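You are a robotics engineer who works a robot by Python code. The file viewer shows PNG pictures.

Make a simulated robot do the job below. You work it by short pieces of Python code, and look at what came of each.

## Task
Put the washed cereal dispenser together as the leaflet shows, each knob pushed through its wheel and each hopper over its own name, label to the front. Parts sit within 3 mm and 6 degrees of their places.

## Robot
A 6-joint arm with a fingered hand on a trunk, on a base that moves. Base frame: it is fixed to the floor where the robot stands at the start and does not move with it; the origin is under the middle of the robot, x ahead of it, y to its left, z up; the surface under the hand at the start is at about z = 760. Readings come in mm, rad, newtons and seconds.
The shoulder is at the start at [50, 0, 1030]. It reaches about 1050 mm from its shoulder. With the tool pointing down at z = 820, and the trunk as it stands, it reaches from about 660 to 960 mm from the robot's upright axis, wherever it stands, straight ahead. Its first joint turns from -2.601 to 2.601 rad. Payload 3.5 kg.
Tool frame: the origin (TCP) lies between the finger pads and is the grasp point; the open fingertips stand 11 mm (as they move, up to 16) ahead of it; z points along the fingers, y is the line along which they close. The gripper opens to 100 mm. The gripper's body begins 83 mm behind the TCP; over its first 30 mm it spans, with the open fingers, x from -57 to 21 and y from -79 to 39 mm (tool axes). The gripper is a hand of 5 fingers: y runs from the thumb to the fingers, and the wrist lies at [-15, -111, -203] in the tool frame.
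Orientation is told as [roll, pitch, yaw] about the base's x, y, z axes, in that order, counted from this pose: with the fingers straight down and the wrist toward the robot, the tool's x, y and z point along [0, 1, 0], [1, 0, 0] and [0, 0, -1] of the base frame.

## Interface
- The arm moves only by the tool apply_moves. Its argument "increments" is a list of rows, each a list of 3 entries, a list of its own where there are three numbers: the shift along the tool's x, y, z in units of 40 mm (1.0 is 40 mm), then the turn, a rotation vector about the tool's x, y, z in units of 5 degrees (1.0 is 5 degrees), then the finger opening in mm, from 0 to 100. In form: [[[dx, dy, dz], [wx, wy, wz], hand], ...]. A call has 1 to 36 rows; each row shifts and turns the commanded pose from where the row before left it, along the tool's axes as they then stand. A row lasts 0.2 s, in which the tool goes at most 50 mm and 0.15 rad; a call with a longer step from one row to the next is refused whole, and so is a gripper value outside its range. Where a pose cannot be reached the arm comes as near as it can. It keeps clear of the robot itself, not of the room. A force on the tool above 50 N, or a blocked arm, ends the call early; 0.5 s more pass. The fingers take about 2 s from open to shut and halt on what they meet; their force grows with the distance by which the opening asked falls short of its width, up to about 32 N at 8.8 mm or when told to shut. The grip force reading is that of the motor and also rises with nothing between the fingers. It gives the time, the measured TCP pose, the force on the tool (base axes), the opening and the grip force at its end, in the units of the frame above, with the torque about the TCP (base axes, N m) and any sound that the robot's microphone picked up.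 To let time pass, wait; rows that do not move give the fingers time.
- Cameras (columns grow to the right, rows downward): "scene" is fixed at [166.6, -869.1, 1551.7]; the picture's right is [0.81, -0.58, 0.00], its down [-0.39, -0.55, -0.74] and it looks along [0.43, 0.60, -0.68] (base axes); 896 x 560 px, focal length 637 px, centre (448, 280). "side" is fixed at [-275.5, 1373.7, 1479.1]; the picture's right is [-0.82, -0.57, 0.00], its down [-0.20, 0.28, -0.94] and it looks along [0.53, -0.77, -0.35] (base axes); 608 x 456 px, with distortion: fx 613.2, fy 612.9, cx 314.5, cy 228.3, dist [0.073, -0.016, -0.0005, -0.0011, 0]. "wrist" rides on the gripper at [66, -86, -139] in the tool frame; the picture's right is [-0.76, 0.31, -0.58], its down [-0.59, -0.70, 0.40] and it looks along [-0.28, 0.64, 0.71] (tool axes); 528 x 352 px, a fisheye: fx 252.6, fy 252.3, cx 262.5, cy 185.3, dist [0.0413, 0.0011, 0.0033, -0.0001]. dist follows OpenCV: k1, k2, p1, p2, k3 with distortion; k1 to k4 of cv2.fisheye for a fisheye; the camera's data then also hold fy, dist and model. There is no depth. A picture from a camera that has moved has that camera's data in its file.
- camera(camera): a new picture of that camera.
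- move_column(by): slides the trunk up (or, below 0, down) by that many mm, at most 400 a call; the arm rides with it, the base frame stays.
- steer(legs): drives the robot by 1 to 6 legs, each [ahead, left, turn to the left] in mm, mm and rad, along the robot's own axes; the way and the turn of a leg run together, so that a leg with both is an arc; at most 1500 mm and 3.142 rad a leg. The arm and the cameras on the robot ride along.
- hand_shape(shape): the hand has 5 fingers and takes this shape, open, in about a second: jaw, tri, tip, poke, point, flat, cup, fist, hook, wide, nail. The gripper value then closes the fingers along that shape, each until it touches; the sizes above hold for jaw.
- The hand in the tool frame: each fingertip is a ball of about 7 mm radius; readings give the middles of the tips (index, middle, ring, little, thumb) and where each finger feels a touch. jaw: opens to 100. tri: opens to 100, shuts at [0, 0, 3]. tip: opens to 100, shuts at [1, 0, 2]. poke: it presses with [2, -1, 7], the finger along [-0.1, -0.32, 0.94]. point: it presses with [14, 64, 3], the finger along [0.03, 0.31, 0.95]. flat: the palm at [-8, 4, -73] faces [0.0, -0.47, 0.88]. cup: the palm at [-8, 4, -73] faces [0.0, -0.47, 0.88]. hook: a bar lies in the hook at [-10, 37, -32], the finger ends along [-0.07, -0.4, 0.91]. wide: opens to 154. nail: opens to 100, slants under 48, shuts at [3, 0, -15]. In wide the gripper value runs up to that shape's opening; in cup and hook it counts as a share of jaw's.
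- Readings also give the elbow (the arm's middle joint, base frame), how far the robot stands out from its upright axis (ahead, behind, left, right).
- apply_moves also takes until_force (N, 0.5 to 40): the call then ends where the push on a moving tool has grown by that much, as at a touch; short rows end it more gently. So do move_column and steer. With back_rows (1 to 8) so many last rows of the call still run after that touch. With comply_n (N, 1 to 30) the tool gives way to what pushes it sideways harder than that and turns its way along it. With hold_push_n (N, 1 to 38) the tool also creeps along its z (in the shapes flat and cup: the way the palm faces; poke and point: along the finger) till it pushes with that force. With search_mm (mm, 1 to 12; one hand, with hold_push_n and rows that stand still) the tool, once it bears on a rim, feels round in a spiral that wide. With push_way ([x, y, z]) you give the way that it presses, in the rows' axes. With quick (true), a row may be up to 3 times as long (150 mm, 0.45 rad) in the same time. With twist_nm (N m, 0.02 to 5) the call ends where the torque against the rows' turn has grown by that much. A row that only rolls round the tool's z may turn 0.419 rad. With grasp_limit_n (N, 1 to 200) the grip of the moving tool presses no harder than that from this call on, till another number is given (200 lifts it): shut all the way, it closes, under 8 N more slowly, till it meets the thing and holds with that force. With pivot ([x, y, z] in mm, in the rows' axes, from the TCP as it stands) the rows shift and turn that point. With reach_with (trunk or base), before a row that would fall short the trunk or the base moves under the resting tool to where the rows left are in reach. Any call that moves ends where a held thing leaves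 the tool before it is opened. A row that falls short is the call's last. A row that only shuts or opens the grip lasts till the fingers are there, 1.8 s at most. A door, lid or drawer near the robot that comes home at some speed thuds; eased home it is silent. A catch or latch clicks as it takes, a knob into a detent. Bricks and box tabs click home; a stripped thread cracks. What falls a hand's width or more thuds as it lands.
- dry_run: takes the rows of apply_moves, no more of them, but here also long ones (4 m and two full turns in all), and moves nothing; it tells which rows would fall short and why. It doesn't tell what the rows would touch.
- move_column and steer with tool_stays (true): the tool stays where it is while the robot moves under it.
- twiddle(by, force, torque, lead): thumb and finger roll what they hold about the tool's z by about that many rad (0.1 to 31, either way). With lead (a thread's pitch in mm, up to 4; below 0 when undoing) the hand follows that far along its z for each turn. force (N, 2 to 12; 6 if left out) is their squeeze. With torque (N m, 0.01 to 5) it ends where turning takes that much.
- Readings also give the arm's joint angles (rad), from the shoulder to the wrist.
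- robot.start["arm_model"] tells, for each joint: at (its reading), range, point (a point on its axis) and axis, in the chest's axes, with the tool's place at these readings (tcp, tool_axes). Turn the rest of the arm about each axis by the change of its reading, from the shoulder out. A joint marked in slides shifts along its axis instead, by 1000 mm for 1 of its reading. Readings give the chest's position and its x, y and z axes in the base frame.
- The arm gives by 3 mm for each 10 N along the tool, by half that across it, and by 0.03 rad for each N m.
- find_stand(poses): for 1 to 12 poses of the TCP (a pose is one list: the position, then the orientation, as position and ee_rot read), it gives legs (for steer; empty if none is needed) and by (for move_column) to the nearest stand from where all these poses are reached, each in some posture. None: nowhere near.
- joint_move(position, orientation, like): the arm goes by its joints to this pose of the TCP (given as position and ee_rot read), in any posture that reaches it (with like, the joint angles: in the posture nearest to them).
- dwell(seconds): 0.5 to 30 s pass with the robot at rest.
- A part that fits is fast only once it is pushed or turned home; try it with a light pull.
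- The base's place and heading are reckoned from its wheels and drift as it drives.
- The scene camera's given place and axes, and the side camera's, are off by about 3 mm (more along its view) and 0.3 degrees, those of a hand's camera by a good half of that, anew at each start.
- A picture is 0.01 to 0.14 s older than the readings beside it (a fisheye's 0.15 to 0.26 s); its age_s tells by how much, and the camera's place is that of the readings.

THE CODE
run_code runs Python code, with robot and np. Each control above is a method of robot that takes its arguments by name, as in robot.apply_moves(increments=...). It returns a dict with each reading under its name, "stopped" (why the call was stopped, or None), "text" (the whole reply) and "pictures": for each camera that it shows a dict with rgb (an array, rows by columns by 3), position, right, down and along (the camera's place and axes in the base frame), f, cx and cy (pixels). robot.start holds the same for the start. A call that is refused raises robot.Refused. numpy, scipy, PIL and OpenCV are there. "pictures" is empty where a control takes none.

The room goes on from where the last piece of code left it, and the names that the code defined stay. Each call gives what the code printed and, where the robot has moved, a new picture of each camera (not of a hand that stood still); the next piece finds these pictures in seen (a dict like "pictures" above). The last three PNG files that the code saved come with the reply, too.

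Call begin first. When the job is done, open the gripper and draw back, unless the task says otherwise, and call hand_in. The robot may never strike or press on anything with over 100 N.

Request:
begin()

```text
The code runs in /workdir/runs/start0.
time: 0.0
position: [731.5, -126.7, 1080.0]
ee_rot: [-0.001, 0.0, 0.001]
wrist_force: [-0.5, 0.3, -0.3]
wrist_torque: [-0.02, 0.02, 0.01]
opening: 100.0
gripper_force: 0.1
shape: jaw
fingertips: [[6.6, 54.7, 0.0], [-11.3, 56.9, 4.8], [-28.5, 56.7, 0.0], [-44.2, 53.1, -21.4], [0.2, -58.3, 3.1]]
joint angles: [0.244, 1.979, 0.0, 0.161, 0.15, -1.349, -0.229]
elbow: [531.4, -120.0, 1242.7]
trunk travel left (down, up): [-525.0, 185.0]
robot x, y, heading: [2.8, -2.9, -0.0]
stands out: [802.0, 310.0, 310.0, 310.0]
chest position: [-0.5, 1.3, 1031.1]
chest axes: [[1.0, 0.0, 0.0006], [0.0, 1.0, -0.0003], [-0.0006, 0.0003, 1.0]]
at 0 s; pictures: scene, wrist, side
```

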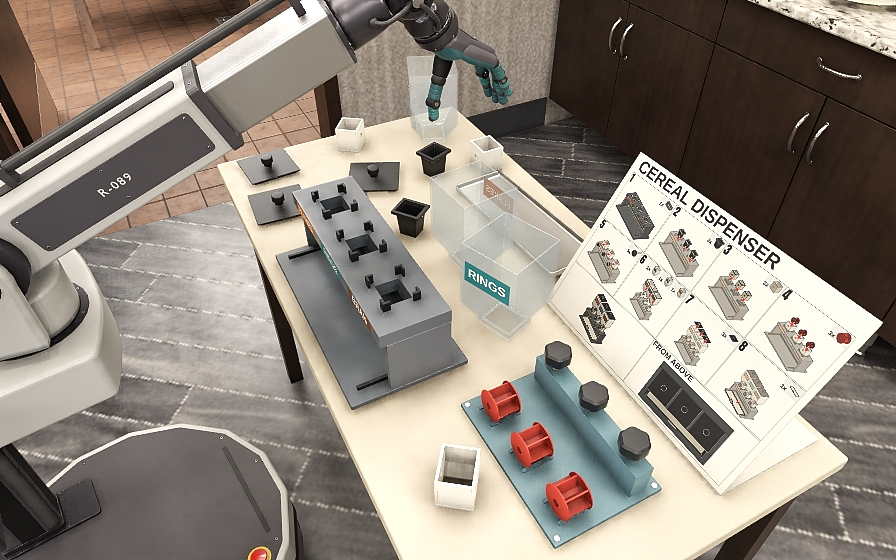

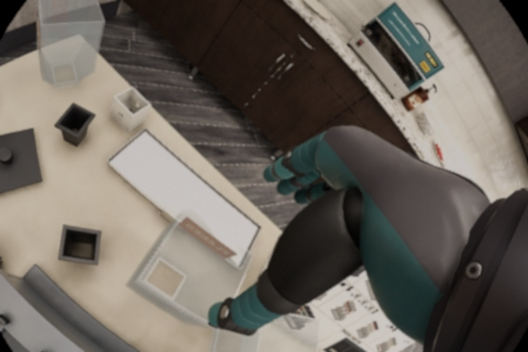

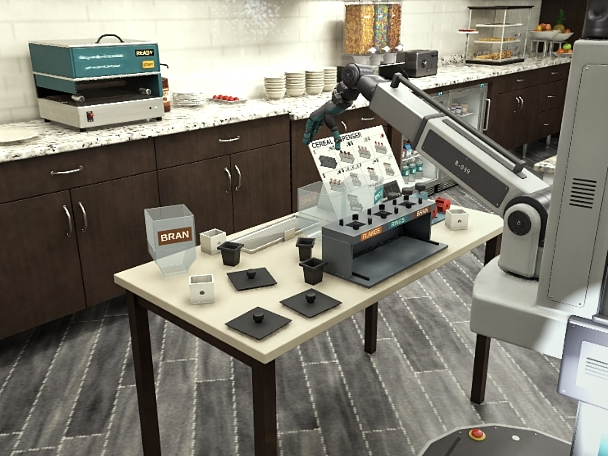

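```python
from PIL import Image
import cv2, json
S=robot.start
print({k:v for k,v in S.items() if k not in('pictures','text')})
for k,p in S['pictures'].items():
    print(k,{a:b for a,b in p.items() if a!='rgb'})
def crop(img,box,scale,name):
    im=Image.fromarray(img).crop(box)
    im=im.resize((int(im.width*scale),int(im.height*scale)),Image.LANCZOS)
    im.save(name)
sc=S['pictures']['scene']['rgb']
crop(sc,(540,140,896,500),3.5,'a.png')
crop(sc,(210,40,600,420),3.2,'b.png')
crop(S['pictures']['side']['rgb'],(110,110,510,370),3.5,'c.png')
```

```text
{'stopped': None, 'time': 0.0, 'position': [731.5, -126.7, 1080.0], 'ee_rot': [-0.001, 0.0, 0.001], 'wrist_force': [-0.5, 0.3, -0.3], 'wrist_torque': [-0.02, 0.02, 0.01], 'opening': 100.0, 'gripper_force': 0.1, 'shape': 'jaw', 'fingertips': [[6.6, 54.7, 0.0], [-11.3, 56.9, 4.8], [-28.5, 56.7, 0.0], [-44.2, 53.1, -21.4], [0.2, -58.3, 3.1]], 'joint angles': [0.244, 1.979, 0.0, 0.161, 0.15, -1.349, -0.229], 'elbow': [531.4, -120.0, 1242.7], 'trunk travel left (down, up)': [-525.0, 185.0], 'robot x, y, heading': [2.8, -2.9, -0.0], 'stands out': [802.0, 310.0, 310.0, 310.0], 'chest position': [-0.5, 1.3, 1031.1], 'chest axes': [[1.0, 0.0, 0.0006], [0.0, 1.0, -0.0003], [-0.0006, 0.0003, 1.0]], 'arm_model': {'at': [0.24347, 1.97851, 0.0, 0.16057, 0.14923, -1.34949, -0.22899], 'range': [[-2.56563, 2.56563], [0.66323, 2.40855], [0.0, 0.0], [0.0, 0.33161], [-2.86234, 2.86234], [-2.00713, 2.00713], [-3.00197, 3.00197]], 'point': [[50.5, -0.3, -129.7], [50.6, -0.4, 0.3], [371.4, -80.1, 142.8], [532.3, -120.1, 214.3], [532.3, -120.1, 214.3], [621.4, -142.2, 253.9], [660.5, -142.2, 202.0]], 'axis': [[-0.0006, 0.0003, -1.0], [-0.2411, -0.9705, -0.0002], [0.0, 0.0, 0.0], [0.8912, -0.2215, 0.3959], [0.8912, -0.2215, 0.3959], [-0.1813,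 -0.9739, -0.1368], [0.6014, 0.0002, -0.799]], 'slides': [False, False, False, True, False, False, False], 'tcp': [732.5, -127.2, 50.9], 'tool_axes': [[0.0, 1.0, 0.0002], [1.0, 0.0, -0.0005], [-0.0005, 0.0002, -1.0]]}}
scene {'position': array([ 166.6, -869.1, 1551.7]), 'right': array([ 0.8126, -0.5828,  0.    ]), 'down': array([-0.3942, -0.5496, -0.7366]), 'along': array([ 0.4293,  0.5986, -0.6763]), 'f': 637.1, 'cx': 448.0, 'cy': 280.0, 'age_s': 0.127}
wrist {'position': array([ 644.8,  -60.4, 1219.9]), 'right': array([ 0.3066, -0.7568,  0.5773]), 'down': array([-0.7022, -0.5893, -0.3996]), 'along': array([ 0.6426, -0.2829, -0.7121]), 'f': 252.6, 'cx': 262.5, 'cy': 185.3, 'fy': 252.3, 'dist': array([ 0.0413,  0.0011,  0.0033, -0.0001]), 'model': 'fisheye', 'age_s': 0.25}
side {'position': array([-275.5, 1373.7, 1479.1]), 'right': array([-0.8247, -0.5656,  0.    ]), 'down': array([-0.1954,  0.2848, -0.9385]), 'along': array([ 0.5308, -0.7739, -0.3454]), 'f': 613.2, 'cx': 314.5, 'cy': 228.3, 'fy': 612.9, 'dist': array([ 0.073 , -0.016 , -0.0005, -0.0011,  0.    ]), 'model': 'radial', 'age_s': 0.064}
at 0 s; pictures: a.png, b.png, c.png
```

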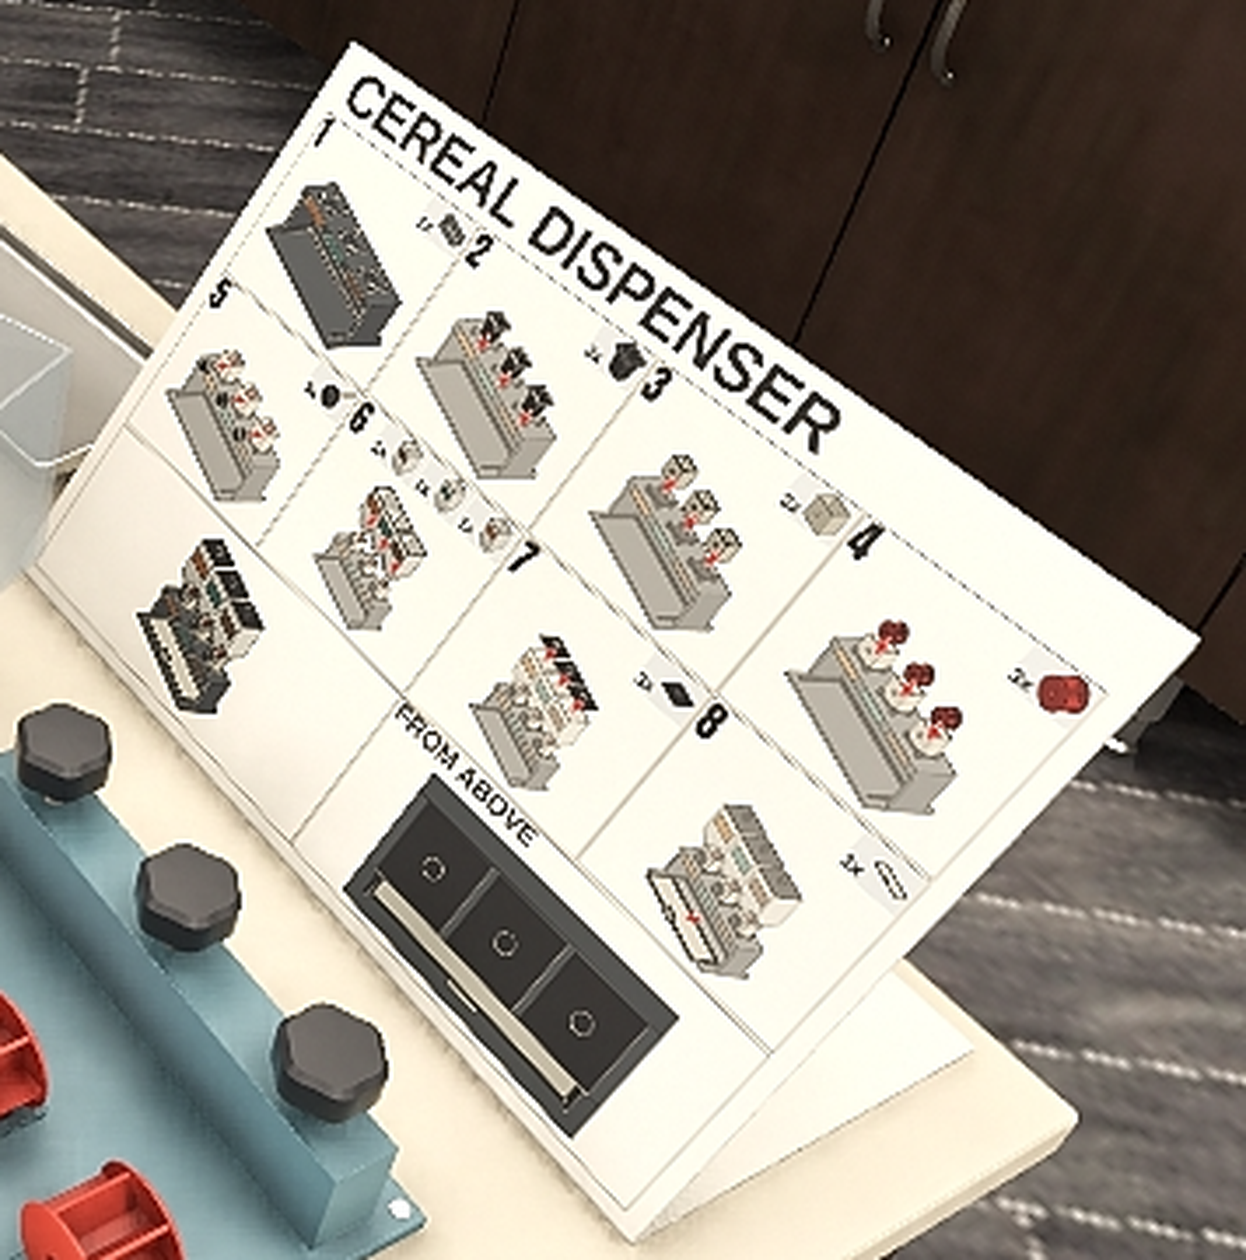

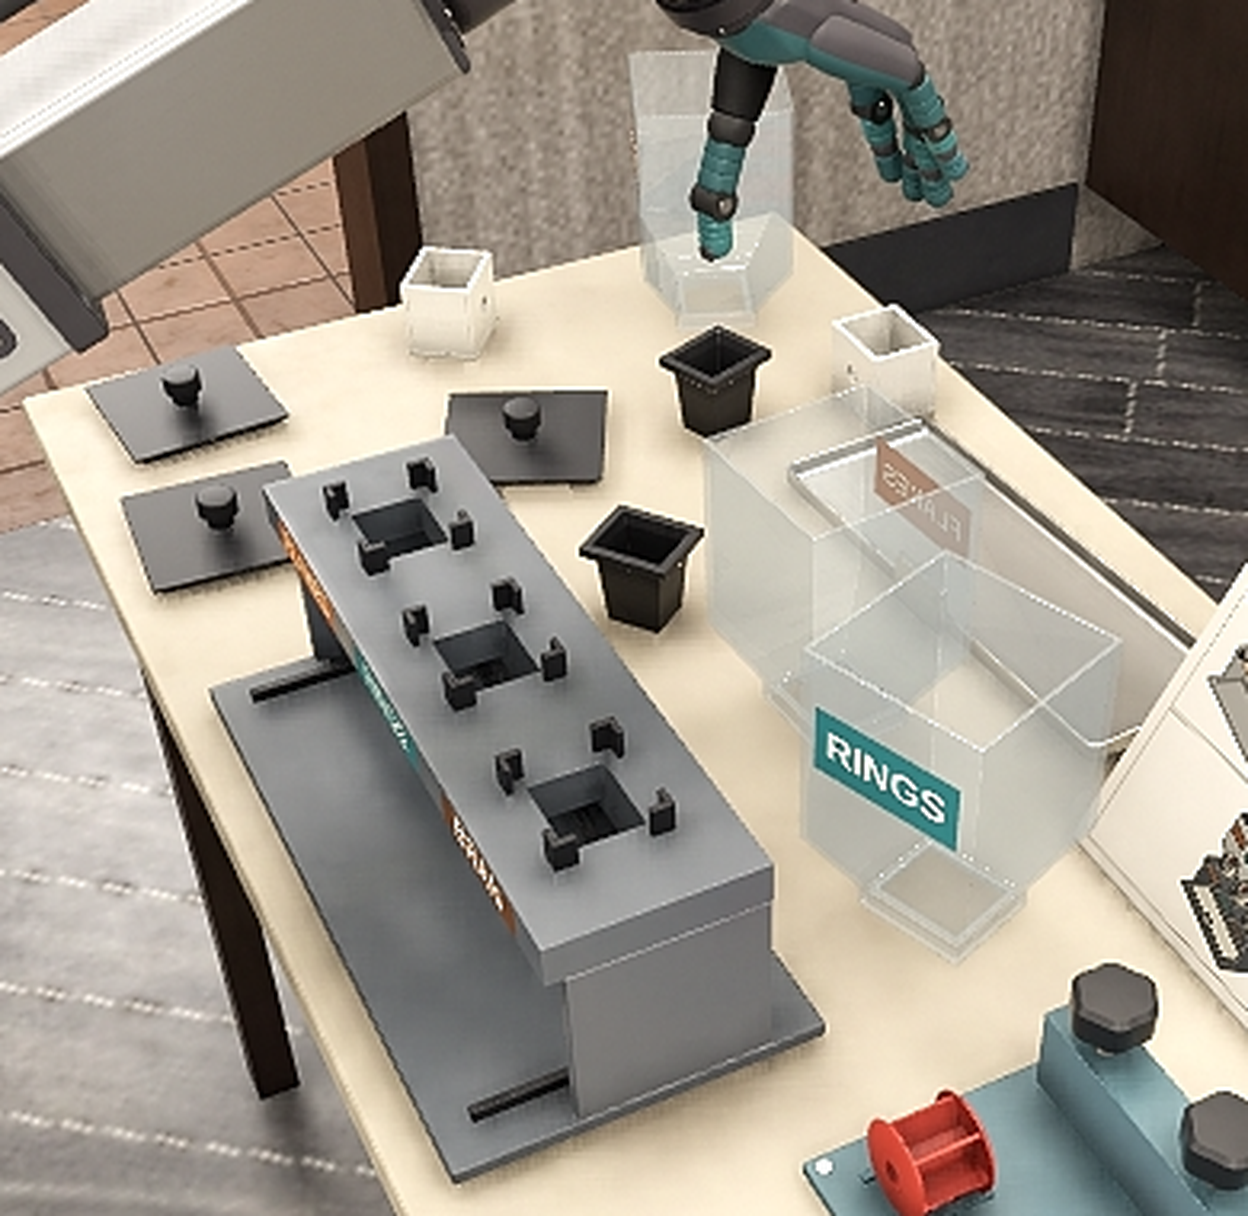

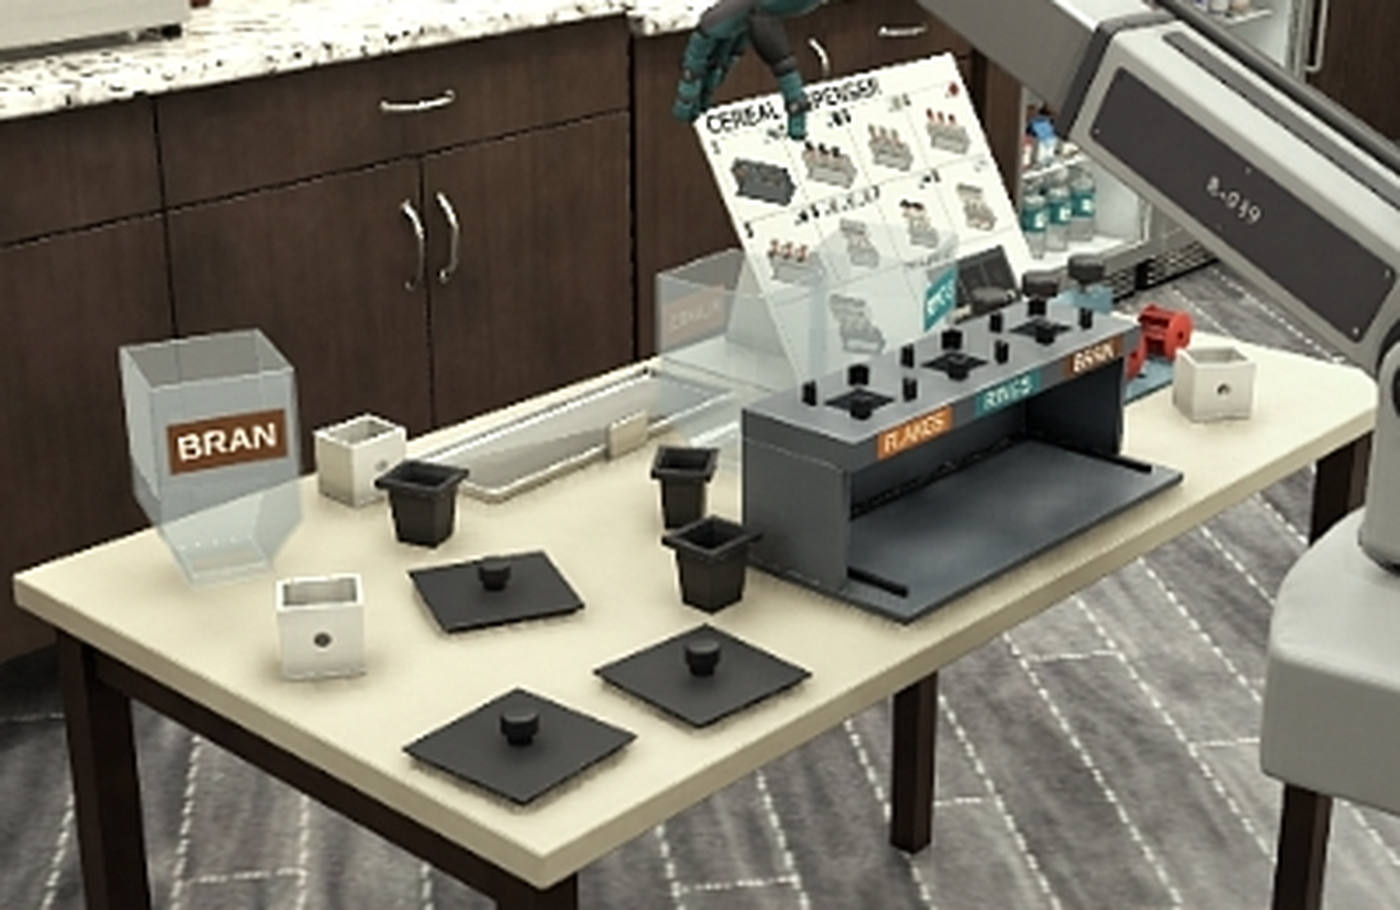

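```python
import time
from scipy.spatial.transform import Rotation as Rot
from scipy.optimize import least_squares
from PIL import ImageDraw
np.set_printoptions(precision=2,suppress=True,linewidth=160)
R0=np.array([[0,1,0],[1,0,0],[0,0,-1.]]).T
def rpy2R(rpy): return Rot.from_euler('xyz',rpy).as_matrix()@R0
def R2rpy(R): return Rot.from_matrix(R@R0.T).as_euler('xyz')
def camR(c):
    M=np.array([c['right'],c['down'],c['along']],float)
    u,s,vt=np.linalg.svd(M); return u@vt
def proj(c,P):
    P=np.atleast_2d(np.array(P,float)); q=(P-c['position'])@camR(c).T
    m=c.get('model'); fy=c.get('fy',c['f'])
    if m=='fisheye':
        r=np.hypot(q[:,0],q[:,1])+1e-12; th=np.arctan2(r,q[:,2]); k=c['dist']
        td=th*(1+k[0]*th**2+k[1]*th**4+k[2]*th**6+k[3]*th**8)
        x=q[:,0]/r*td; y=q[:,1]/r*td
    else:
        x=q[:,0]/q[:,2]; y=q[:,1]/q[:,2]
        if m=='radial':
            k1,k2,p1,p2,k3=c['dist']; r2=x*x+y*y; s=1+k1*r2+k2*r2**2+k3*r2**3
            x,y=x*s+2*p1*x*y+p2*(r2+2*x*x), y*s+p1*(r2+2*y*y)+2*p2*x*y
    return np.stack([c['f']*x+c['cx'],fy*y+c['cy']],1)
def ray(c,uv):
    fy=c.get('fy',c['f']); x=(uv[0]-c['cx'])/c['f']; y=(uv[1]-c['cy'])/fy; m=c.get('model')
    if m=='fisheye':
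        td=np.hypot(x,y)+1e-12; k=c['dist']; th=td
        for i in range(20): th=td/(1+k[0]*th**2+k[1]*th**4+k[2]*th**6+k[3]*th**8)
        d=np.array([x/td*np.sin(th),y/td*np.sin(th),np.cos(th)])
    else:
        if m=='radial':
            k1,k2,p1,p2,k3=c['dist']; x0,y0=x,y
            for i in range(20):
                r2=x*x+y*y; s=1+k1*r2+k2*r2**2+k3*r2**3
                x,y=(x0-2*p1*x*y-p2*(r2+2*x*x))/s,(y0-p1*(r2+2*y*y)-2*p2*x*y)/s
        d=np.array([x,y,1.])
    d=camR(c).T@d; return d/np.linalg.norm(d)
def onz(c,uv,z):
    d=ray(c,uv); o=np.array(c['position'],float); return o+d*(z-o[2])/d[2]
def tri(obs):
    A=np.zeros((3,3)); b=np.zeros(3)
    for c,uv in obs:
        d=ray(c,uv); M=np.eye(3)-np.outer(d,d); A+=M; b+=M@c['position']
    P=np.linalg.solve(A,b); return P,[float(np.linalg.norm(proj(c,P)[0]-uv).round(1)) for c,uv in obs]
def grab(name,n=1):
    ps=[robot.camera(camera=name)['pictures'][name] for i in range(n)]
    c=dict(ps[-1]); c['rgb']=np.mean([p['rgb'].astype(float) for p in ps],0).round().astype(np.uint8); return c
def planeview(c,O,U,V,w,h,res):
    # image of plane: O top-left, U right, V down, res px/mm
    W,H=int(w*res),int(h*res); a,b=np.meshgrid(np.arange(W)/res,np.arange(H)/res)
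    P=np.array(O,float)+a[...,None]*np.array(U,float)+b[...,None]*np.array(V,float)
    uv=proj(c,P.reshape(-1,3)).reshape(H,W,2).astype(np.float32)
    return cv2.remap(c['rgb'],uv[...,0],uv[...,1],cv2.INTER_CUBIC)
t=time.time()
SC0=grab('scene',6); SD0=grab('side',6); print(time.time()-t)
print(np.abs(SC0['rgb'].astype(float)-sc).mean())
for uv in [(217,165),(477,110),(847,458),(400,558)]: print(onz(SC0,uv,760))
for uv in [(114,276),(265,356),(503,218)]: print(onz(SD0,uv,760))
print(tri([(SC0,(217,165)),(SD0,(265,356))]))
# leaflet
A=onz(SC0,(547,304),760);B=onz(SC0,(722,494),760);print(A,B)
print(tri([(SC0,(640,152)),(SD0,(308,144))]),tri([(SC0,(882,322)),(SD0,(382,125))]))
```

```text
17.86216926574707
0.608121412627551
[466.47 455.51 760.  ]
[1109.61  316.87  760.  ]
[ 909.79 -797.27  760.  ]
[ 322.18 -549.58  760.  ]
[1071.9   395.16  760.  ]
[465.25 482.81 760.  ]
[ 339.43 -701.4   760.  ]
(array([471.81, 472.76, 751.03]), [0.8, 0.9])
[ 774.62 -321.14  760.  ] [ 720.58 -729.12  760.  ]
(array([ 922.76, -333.73, 1021.19]), [0.1, 0.1]) (array([ 860.07, -749.24, 1027.57]), [0.9, 0.3])
at 0 s; pictures: none, as the robot has not moved
```

```python
src=np.float32([(640,152),(882.5,322.5),(722,494),(547,304)])
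W,H=1500,1150
M=cv2.getPerspectiveTransform(src,np.float32([(0,0),(W,0),(W,H),(0,H)]))
Image.fromarray(cv2.warpPerspective(SC0['rgb'],M,(W,H),flags=cv2.INTER_CUBIC)).save('a.png')
def topview(c,z,x0,x1,y0,y1,res,grid=50,name=None):
    im=planeview(c,[x1,y1,z],[0,-1,0],[-1,0,0],y1-y0,x1-x0,res)
    I=Image.fromarray(im); d=ImageDraw.Draw(I)
    if grid:
        for x in range(int(np.ceil(x0/grid))*grid,int(x1)+1,grid):
            v=(x1-x)*res; d.line([(0,v),(12,v)],fill=(0,0,255)); d.text((14,v-5),str(x),fill=(0,0,255))
            for y in range(int(np.ceil(y0/grid))*grid,int(y1)+1,grid):
                u=(y1-y)*res; d.line([(u-3,v),(u+3,v)],fill=(0,0,255)); d.line([(u,v-3),(u,v+3)],fill=(0,0,255))
        for y in range(int(np.ceil(y0/grid))*grid,int(y1)+1,grid):
            u=(y1-y)*res; d.text((u-10,2),str(y),fill=(0,0,255))
    if name: I.save(name)
    return I
topview(SC0,751,250,1150,-850,520,1.1,100,'b.png')
topview(SD0,751,250,1150,-850,520,1.1,100,'c.png')
```

```text
at 0 s; pictures: a.png, b.png, c.png
```

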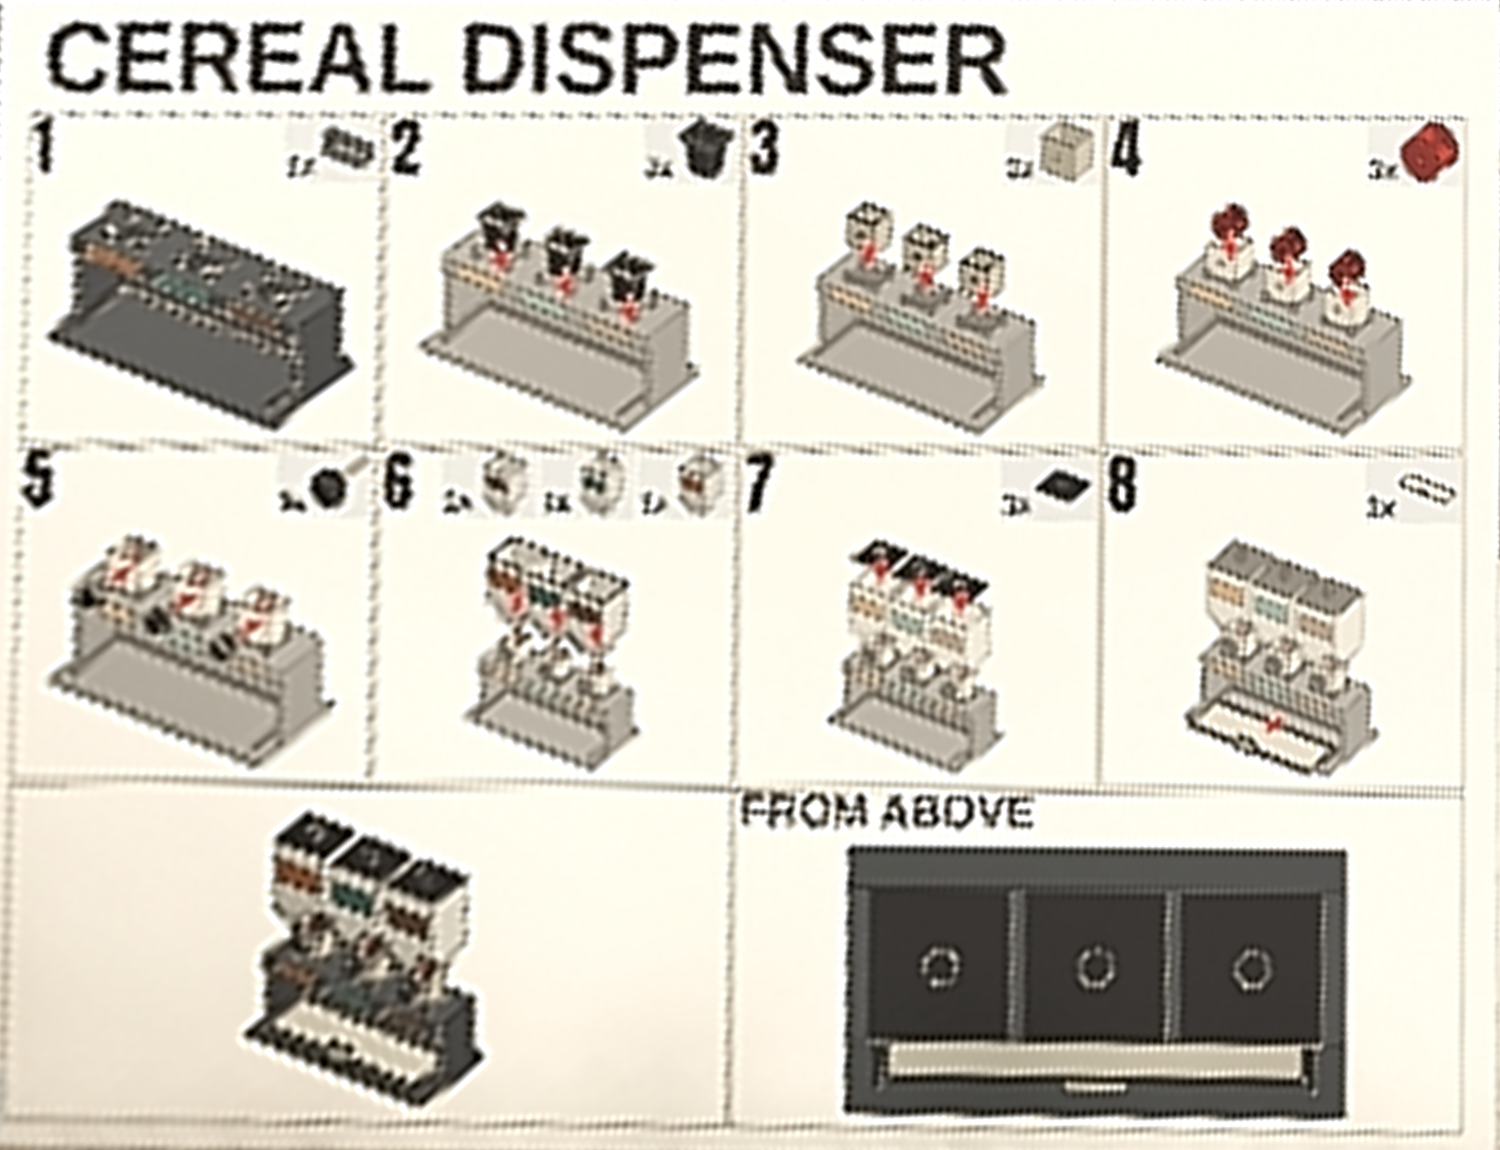

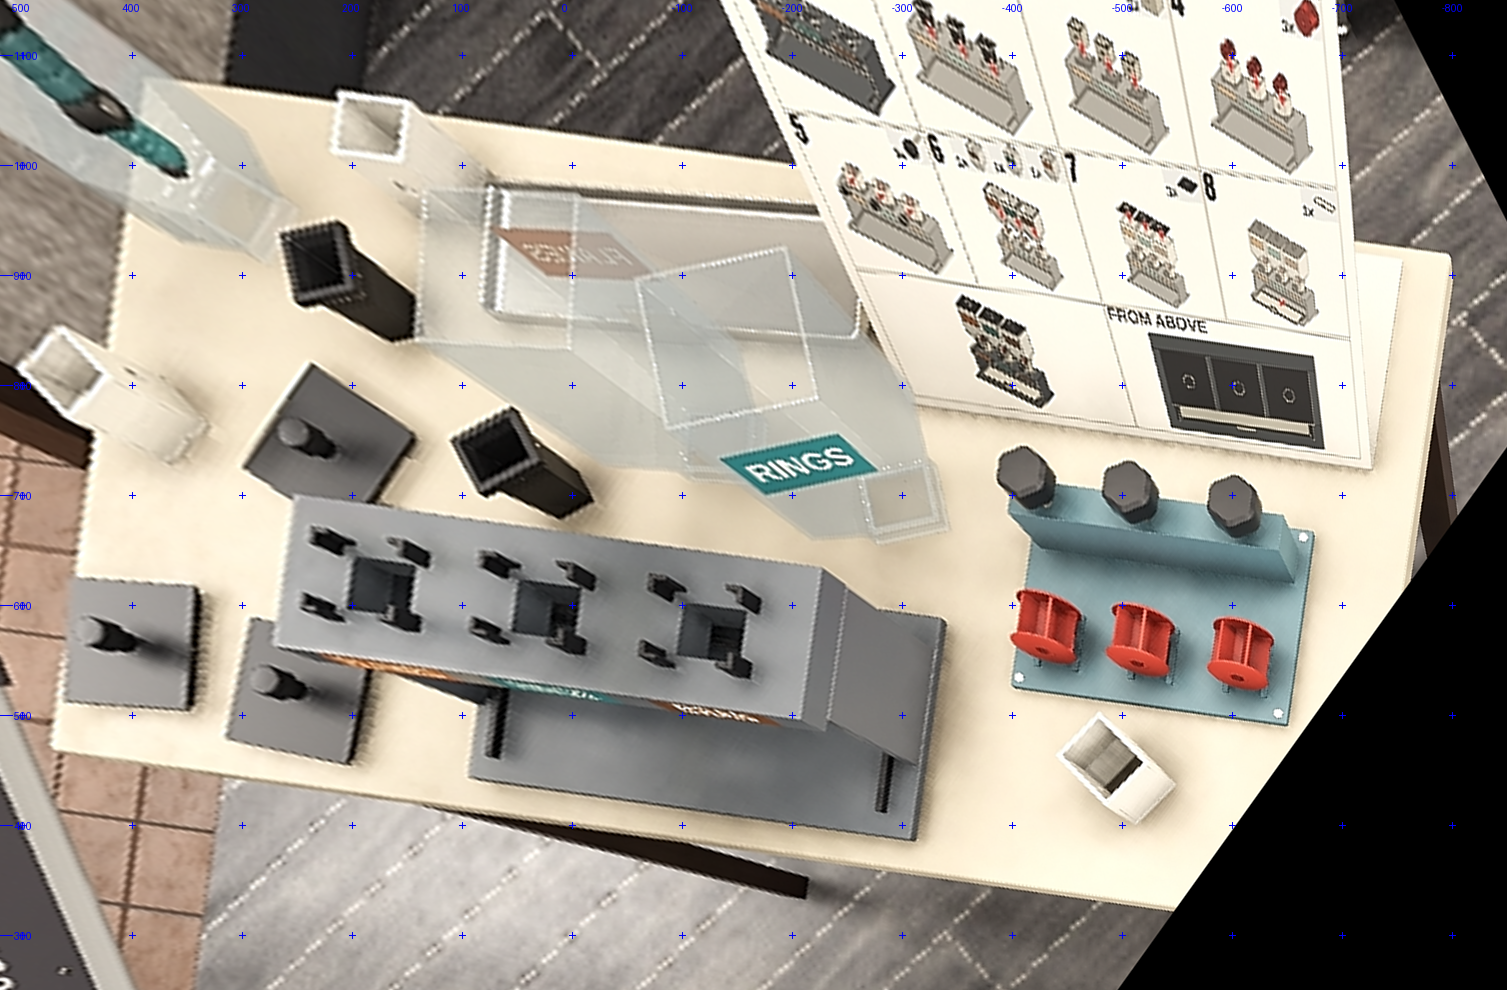

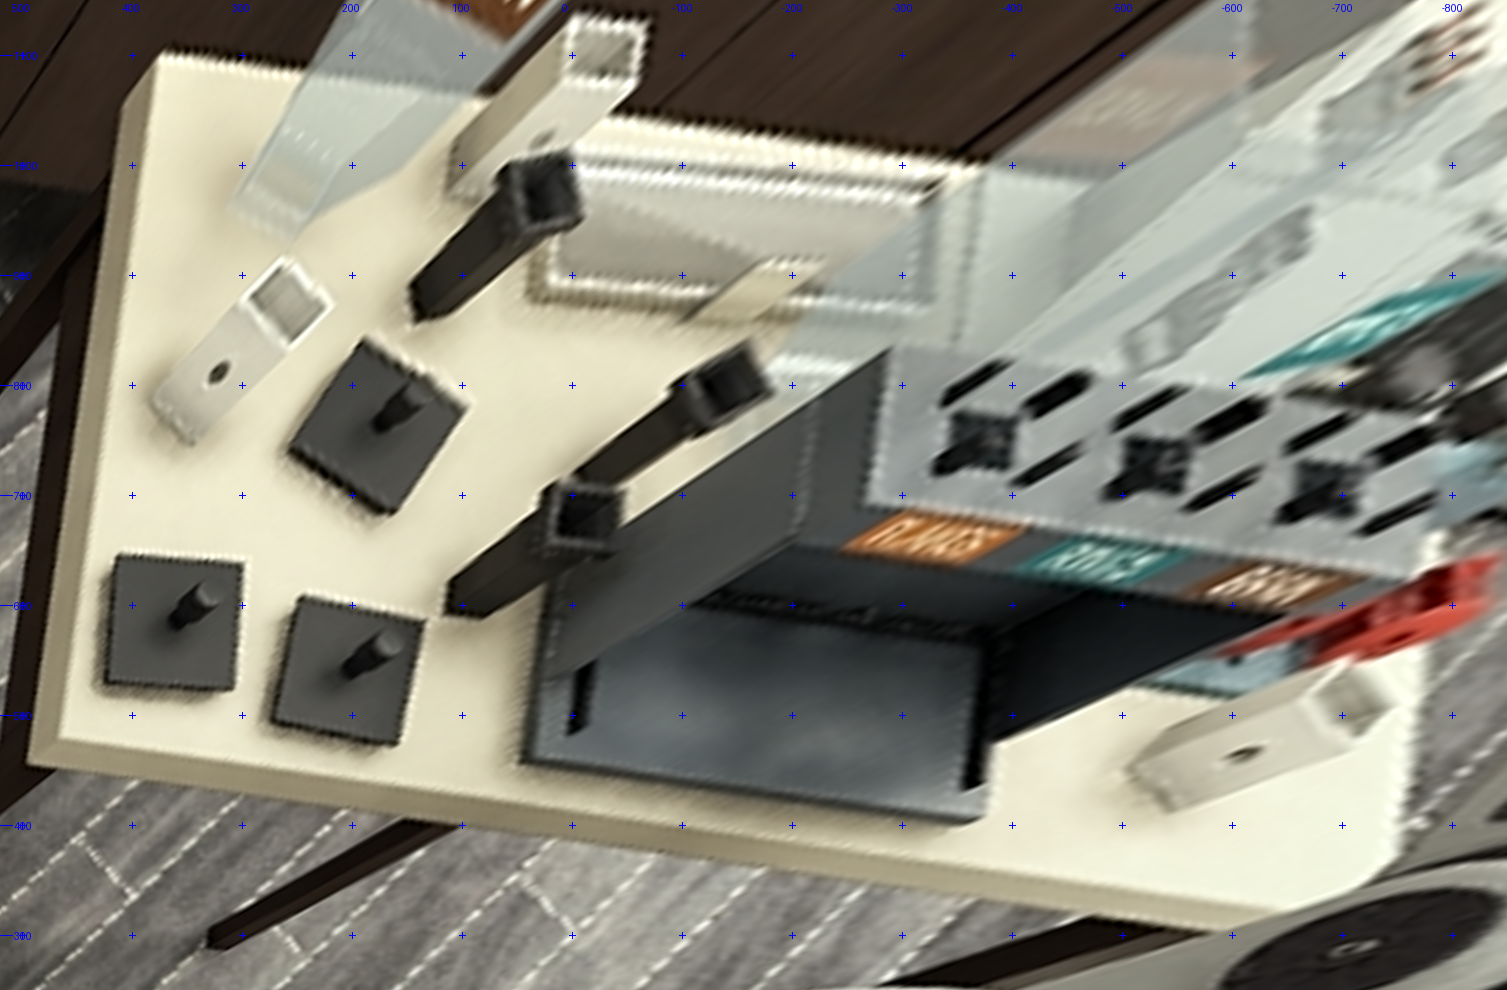

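```python
from PIL import ImageFont
try: FONT=ImageFont.load_default(size=14)
except: FONT=ImageFont.load_default()
def zoom(c,box,s,name=None,step=10,pts=None,lines=None,gain=None,gamma=None):
    x0,y0,x1,y1=[int(v) for v in box]
    img=c['rgb']
    if gamma: img=(255*(img/255.)**gamma).astype(np.uint8)
    W,H=int((x1-x0)*s),int((y1-y0)*s)
    a,b=np.meshgrid(x0+np.arange(W)/s,y0+np.arange(H)/s)
    im=cv2.remap(img,a.astype(np.float32),b.astype(np.float32),cv2.INTER_CUBIC)
    if gain:
        lo,hi=np.percentile(im,[1,99]); im=np.clip((im-lo)/(hi-lo)*255,0,255).astype(np.uint8)
    I=Image.fromarray(im); d=ImageDraw.Draw(I)
    if step:
        for x in range(-(-x0//step)*step,x1,step):
            d.line([((x-x0)*s,0),((x-x0)*s,8)],fill=(255,0,255)); d.text(((x-x0)*s-10,9),str(x),fill=(255,0,255),font=FONT)
        for y in range(-(-y0//step)*step,y1,step):
            d.line([(0,(y-y0)*s),(8,(y-y0)*s)],fill=(255,0,255)); d.text((10,(y-y0)*s-7),str(y),fill=(255,0,255),font=FONT)
    if pts is not None:
        for u,v in proj(c,pts):
            u=(u-x0)*s;v=(v-y0)*s; d.ellipse([u-2,v-2,u+2,v+2],outline=(0,255,0))
    if lines is not None:
        for L in lines:
            L=np.array(L,float); Q=np.concatenate([np.linspace(L[i],L[i+1],8) for i in range(len(L)-1)])
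            uv=(proj(c,Q)-[x0,y0])*s; d.line([tuple(p) for p in uv],fill=(0,255,0))
    if name: I.save(name)
    return I
zoom(SC0,(210,130,480,420),5,'a.png',step=20)
zoom(SD0,(180,180,480,370),5,'b.png',step=20)
```

```text
at 0 s; pictures: a.png, b.png
```

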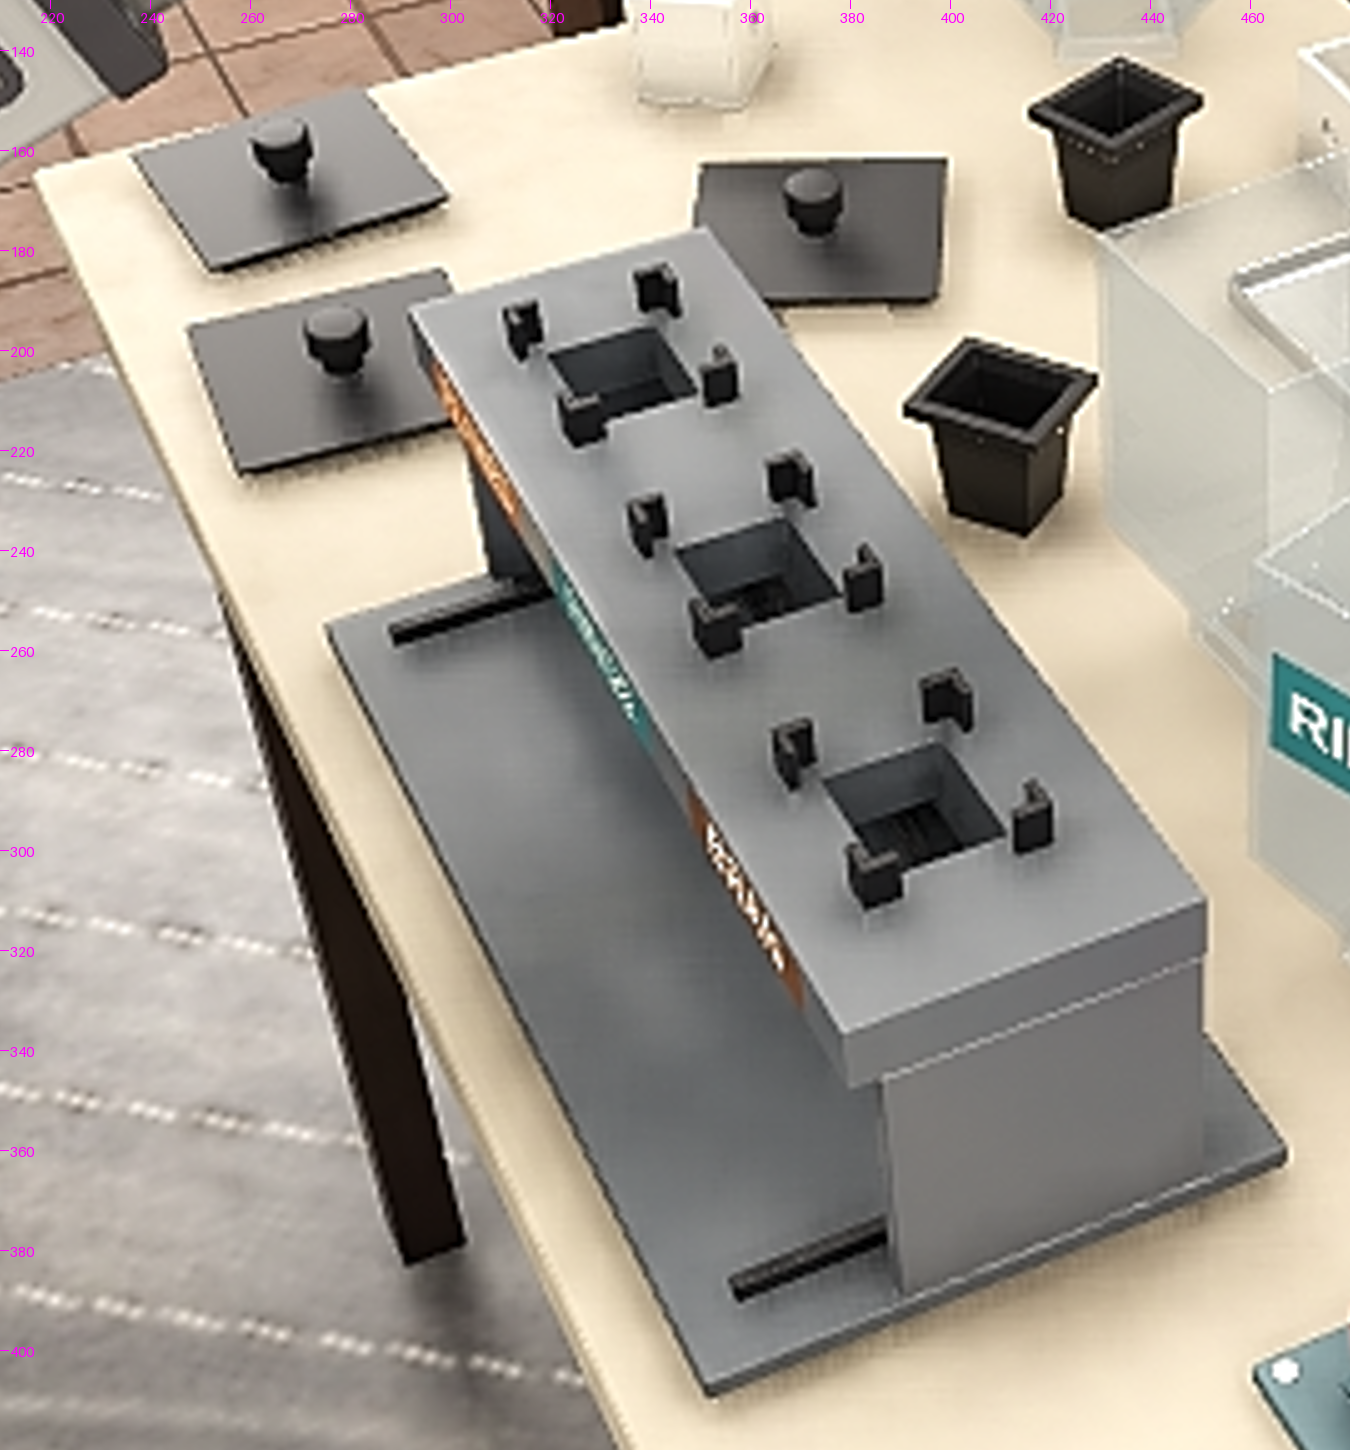

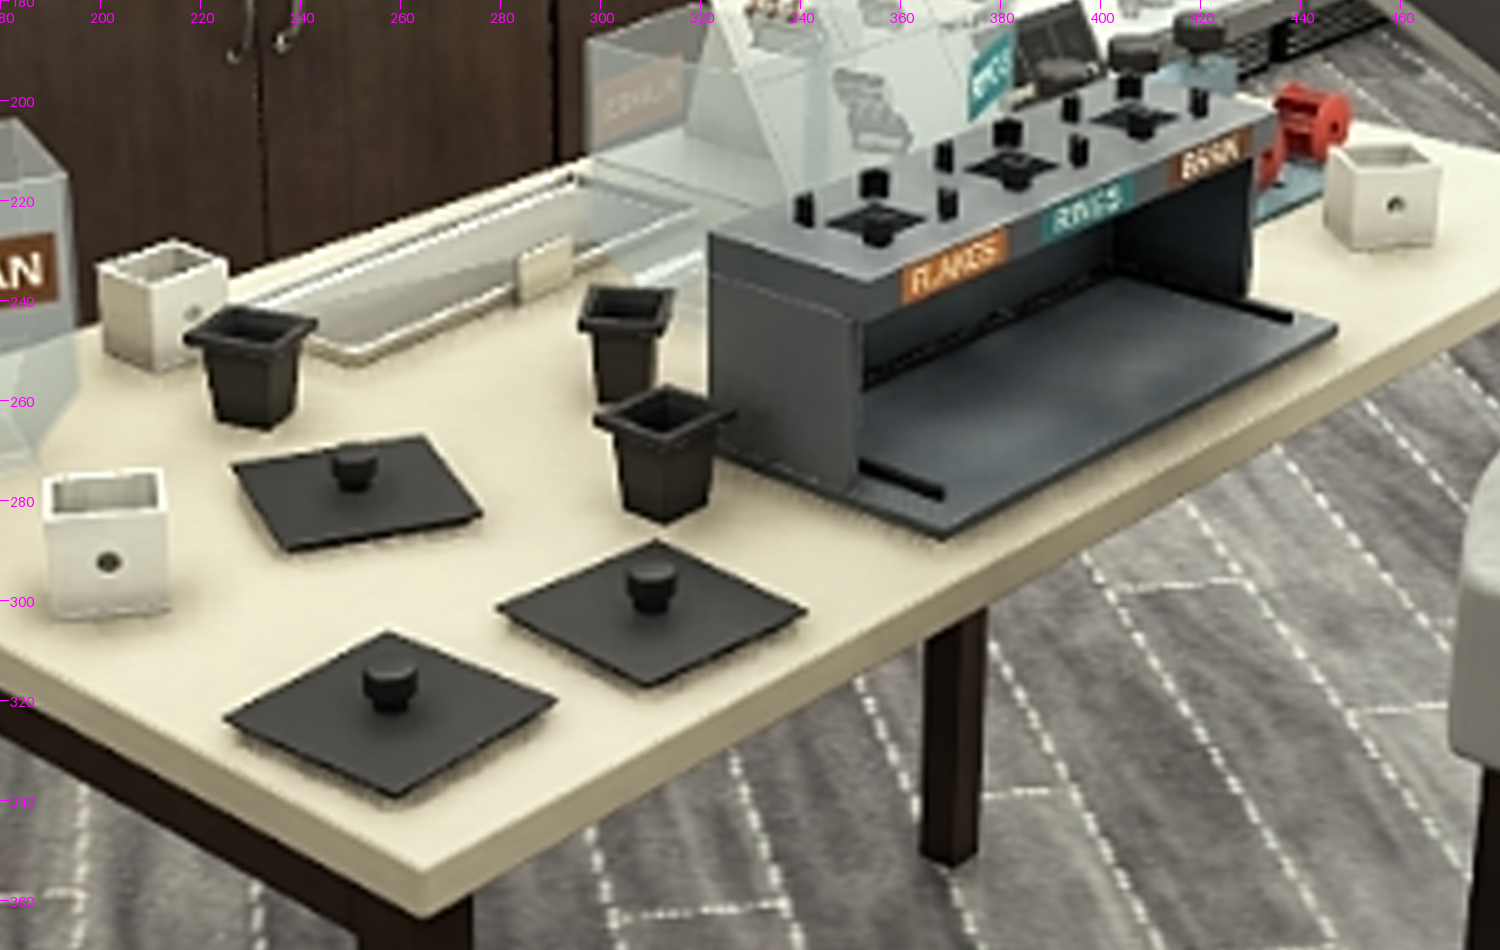

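```python
def A_(p): return (210+p[0]/5,130+p[1]/5)
def B_(p): return (180+p[0]/5,180+p[1]/5)
for n,a,b in [('table',(34,174),(425,872)),('top FL',(409,307),(872,282)),('top BL',(707,227),(708,233)),('top FR',(843,1033),(1277,112)),('base FL',(326,625),(942,530)),('base FR',(708,1385),(1338,326)),
 ('lid1 FL',(132,156),(395,792)),('lid1 FR',(215,266),(558,700)),('lid1 BR',(448,194),(388,630)),('lid1 knob',(281,135),(390,673)),('lid2 knob',(336,322),(652,572)),('lid3 knob',(813,184),(354,452)),
 ('hole1',(622,372),(876,220)),('hole2',(757,572),(1012,166)),('hole3',(912,805),(1134,118)),('spout a',(1000,390),(627,303)),('spout b',(1116,102),(252,325))]:
    print(n,tri([(SC0,A_(a)),(SD0,B_(b))]))
for p in ([[500,-130,920,0,0,0]],[[600,-130,920,0,0,0]],[[700,-130,920,0,0,0]],[[980,260,900,0,0,0]],[[450,-520,800,0,0,0]]):
    print(p,robot.find_stand(poses=p))
```

```text
table (array([471.96, 471.22, 753.36]), [1.3, 1.4])
top FL (array([492.96,  64.6 , 897.78]), [0.9, 0.6])
top BL (array([606.62,  50.02, 896.83]), [1.3, 0.9])
top FR (array([ 437.66, -327.93,  898.3 ]), [1.2, 0.5])
base FL (array([440.28,  72.77, 769.95]), [1.4, 1.0])
base FR (array([ 384.39, -320.69,  770.71]), [1.2, 0.6])
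lid1 FL (array([511.1 , 442.09, 764.96]), [1.9, 1.9])
lid1 FR (array([503.65, 331.54, 765.66]), [0.9, 0.9])
lid1 BR (array([612.87, 324.58, 766.85]), [1.5, 1.4])
lid1 knob (array([562.18, 384.41, 785.18]), [1.3, 1.2])
lid2 knob (array([519.09, 230.29, 787.45]), [1.1, 0.9])
lid3 knob (array([734.54, 205.15, 788.74]), [1.5, 1.2])
hole1 (array([537.04, -15.09, 898.93]), [1.7, 1.1])
hole2 (array([ 519.38, -139.48,  899.57]), [1.6, 0.9])
hole3 (array([ 501.75, -262.  ,  899.81]), [1.6, 0.8])
spout a (array([698.43,  -3.37, 816.62]), [2.0, 1.3])
spout b (array([857.77, 147.65, 815.92]), [1.9, 1.4])
[[500, -130, 920, 0, 0, 0]] {'stopped': None, 'text': 'legs: [[-150.0, 0.0, 0.0]]\nby: 0.0', 'legs': [[-150.0, 0.0, 0.0]], 'by': 0.0, 'pictures': {}}
[[600, -130, 920, 0, 0, 0]] {'stopped': None, 'text': 'legs: []\nby: -100.0', 'legs': [], 'by': -100.0, 'pictures': {}}
[[700, -130, 920, 0, 0, 0]] {'stopped': None, 'text': 'legs: []\nby: 0.0', 'legs': [], 'by': 0.0, 'pictures': {}}
[[980, 260, 900, 0, 0, 0]] {'stopped': None, 'text': 'legs: [[225.0, 0.0, 0.0]]\nby: 0.0', 'legs': [[225.0, 0.0, 0.0]], 'by': 0.0, 'pictures': {}}
[[450, -520, 800, 0, 0, 0]] {'stopped': None, 'text': 'legs: []\nby: 0.0', 'legs': [], 'by': 0.0, 'pictures': {}}
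at 0 s; pictures: scene, wrist, side
```

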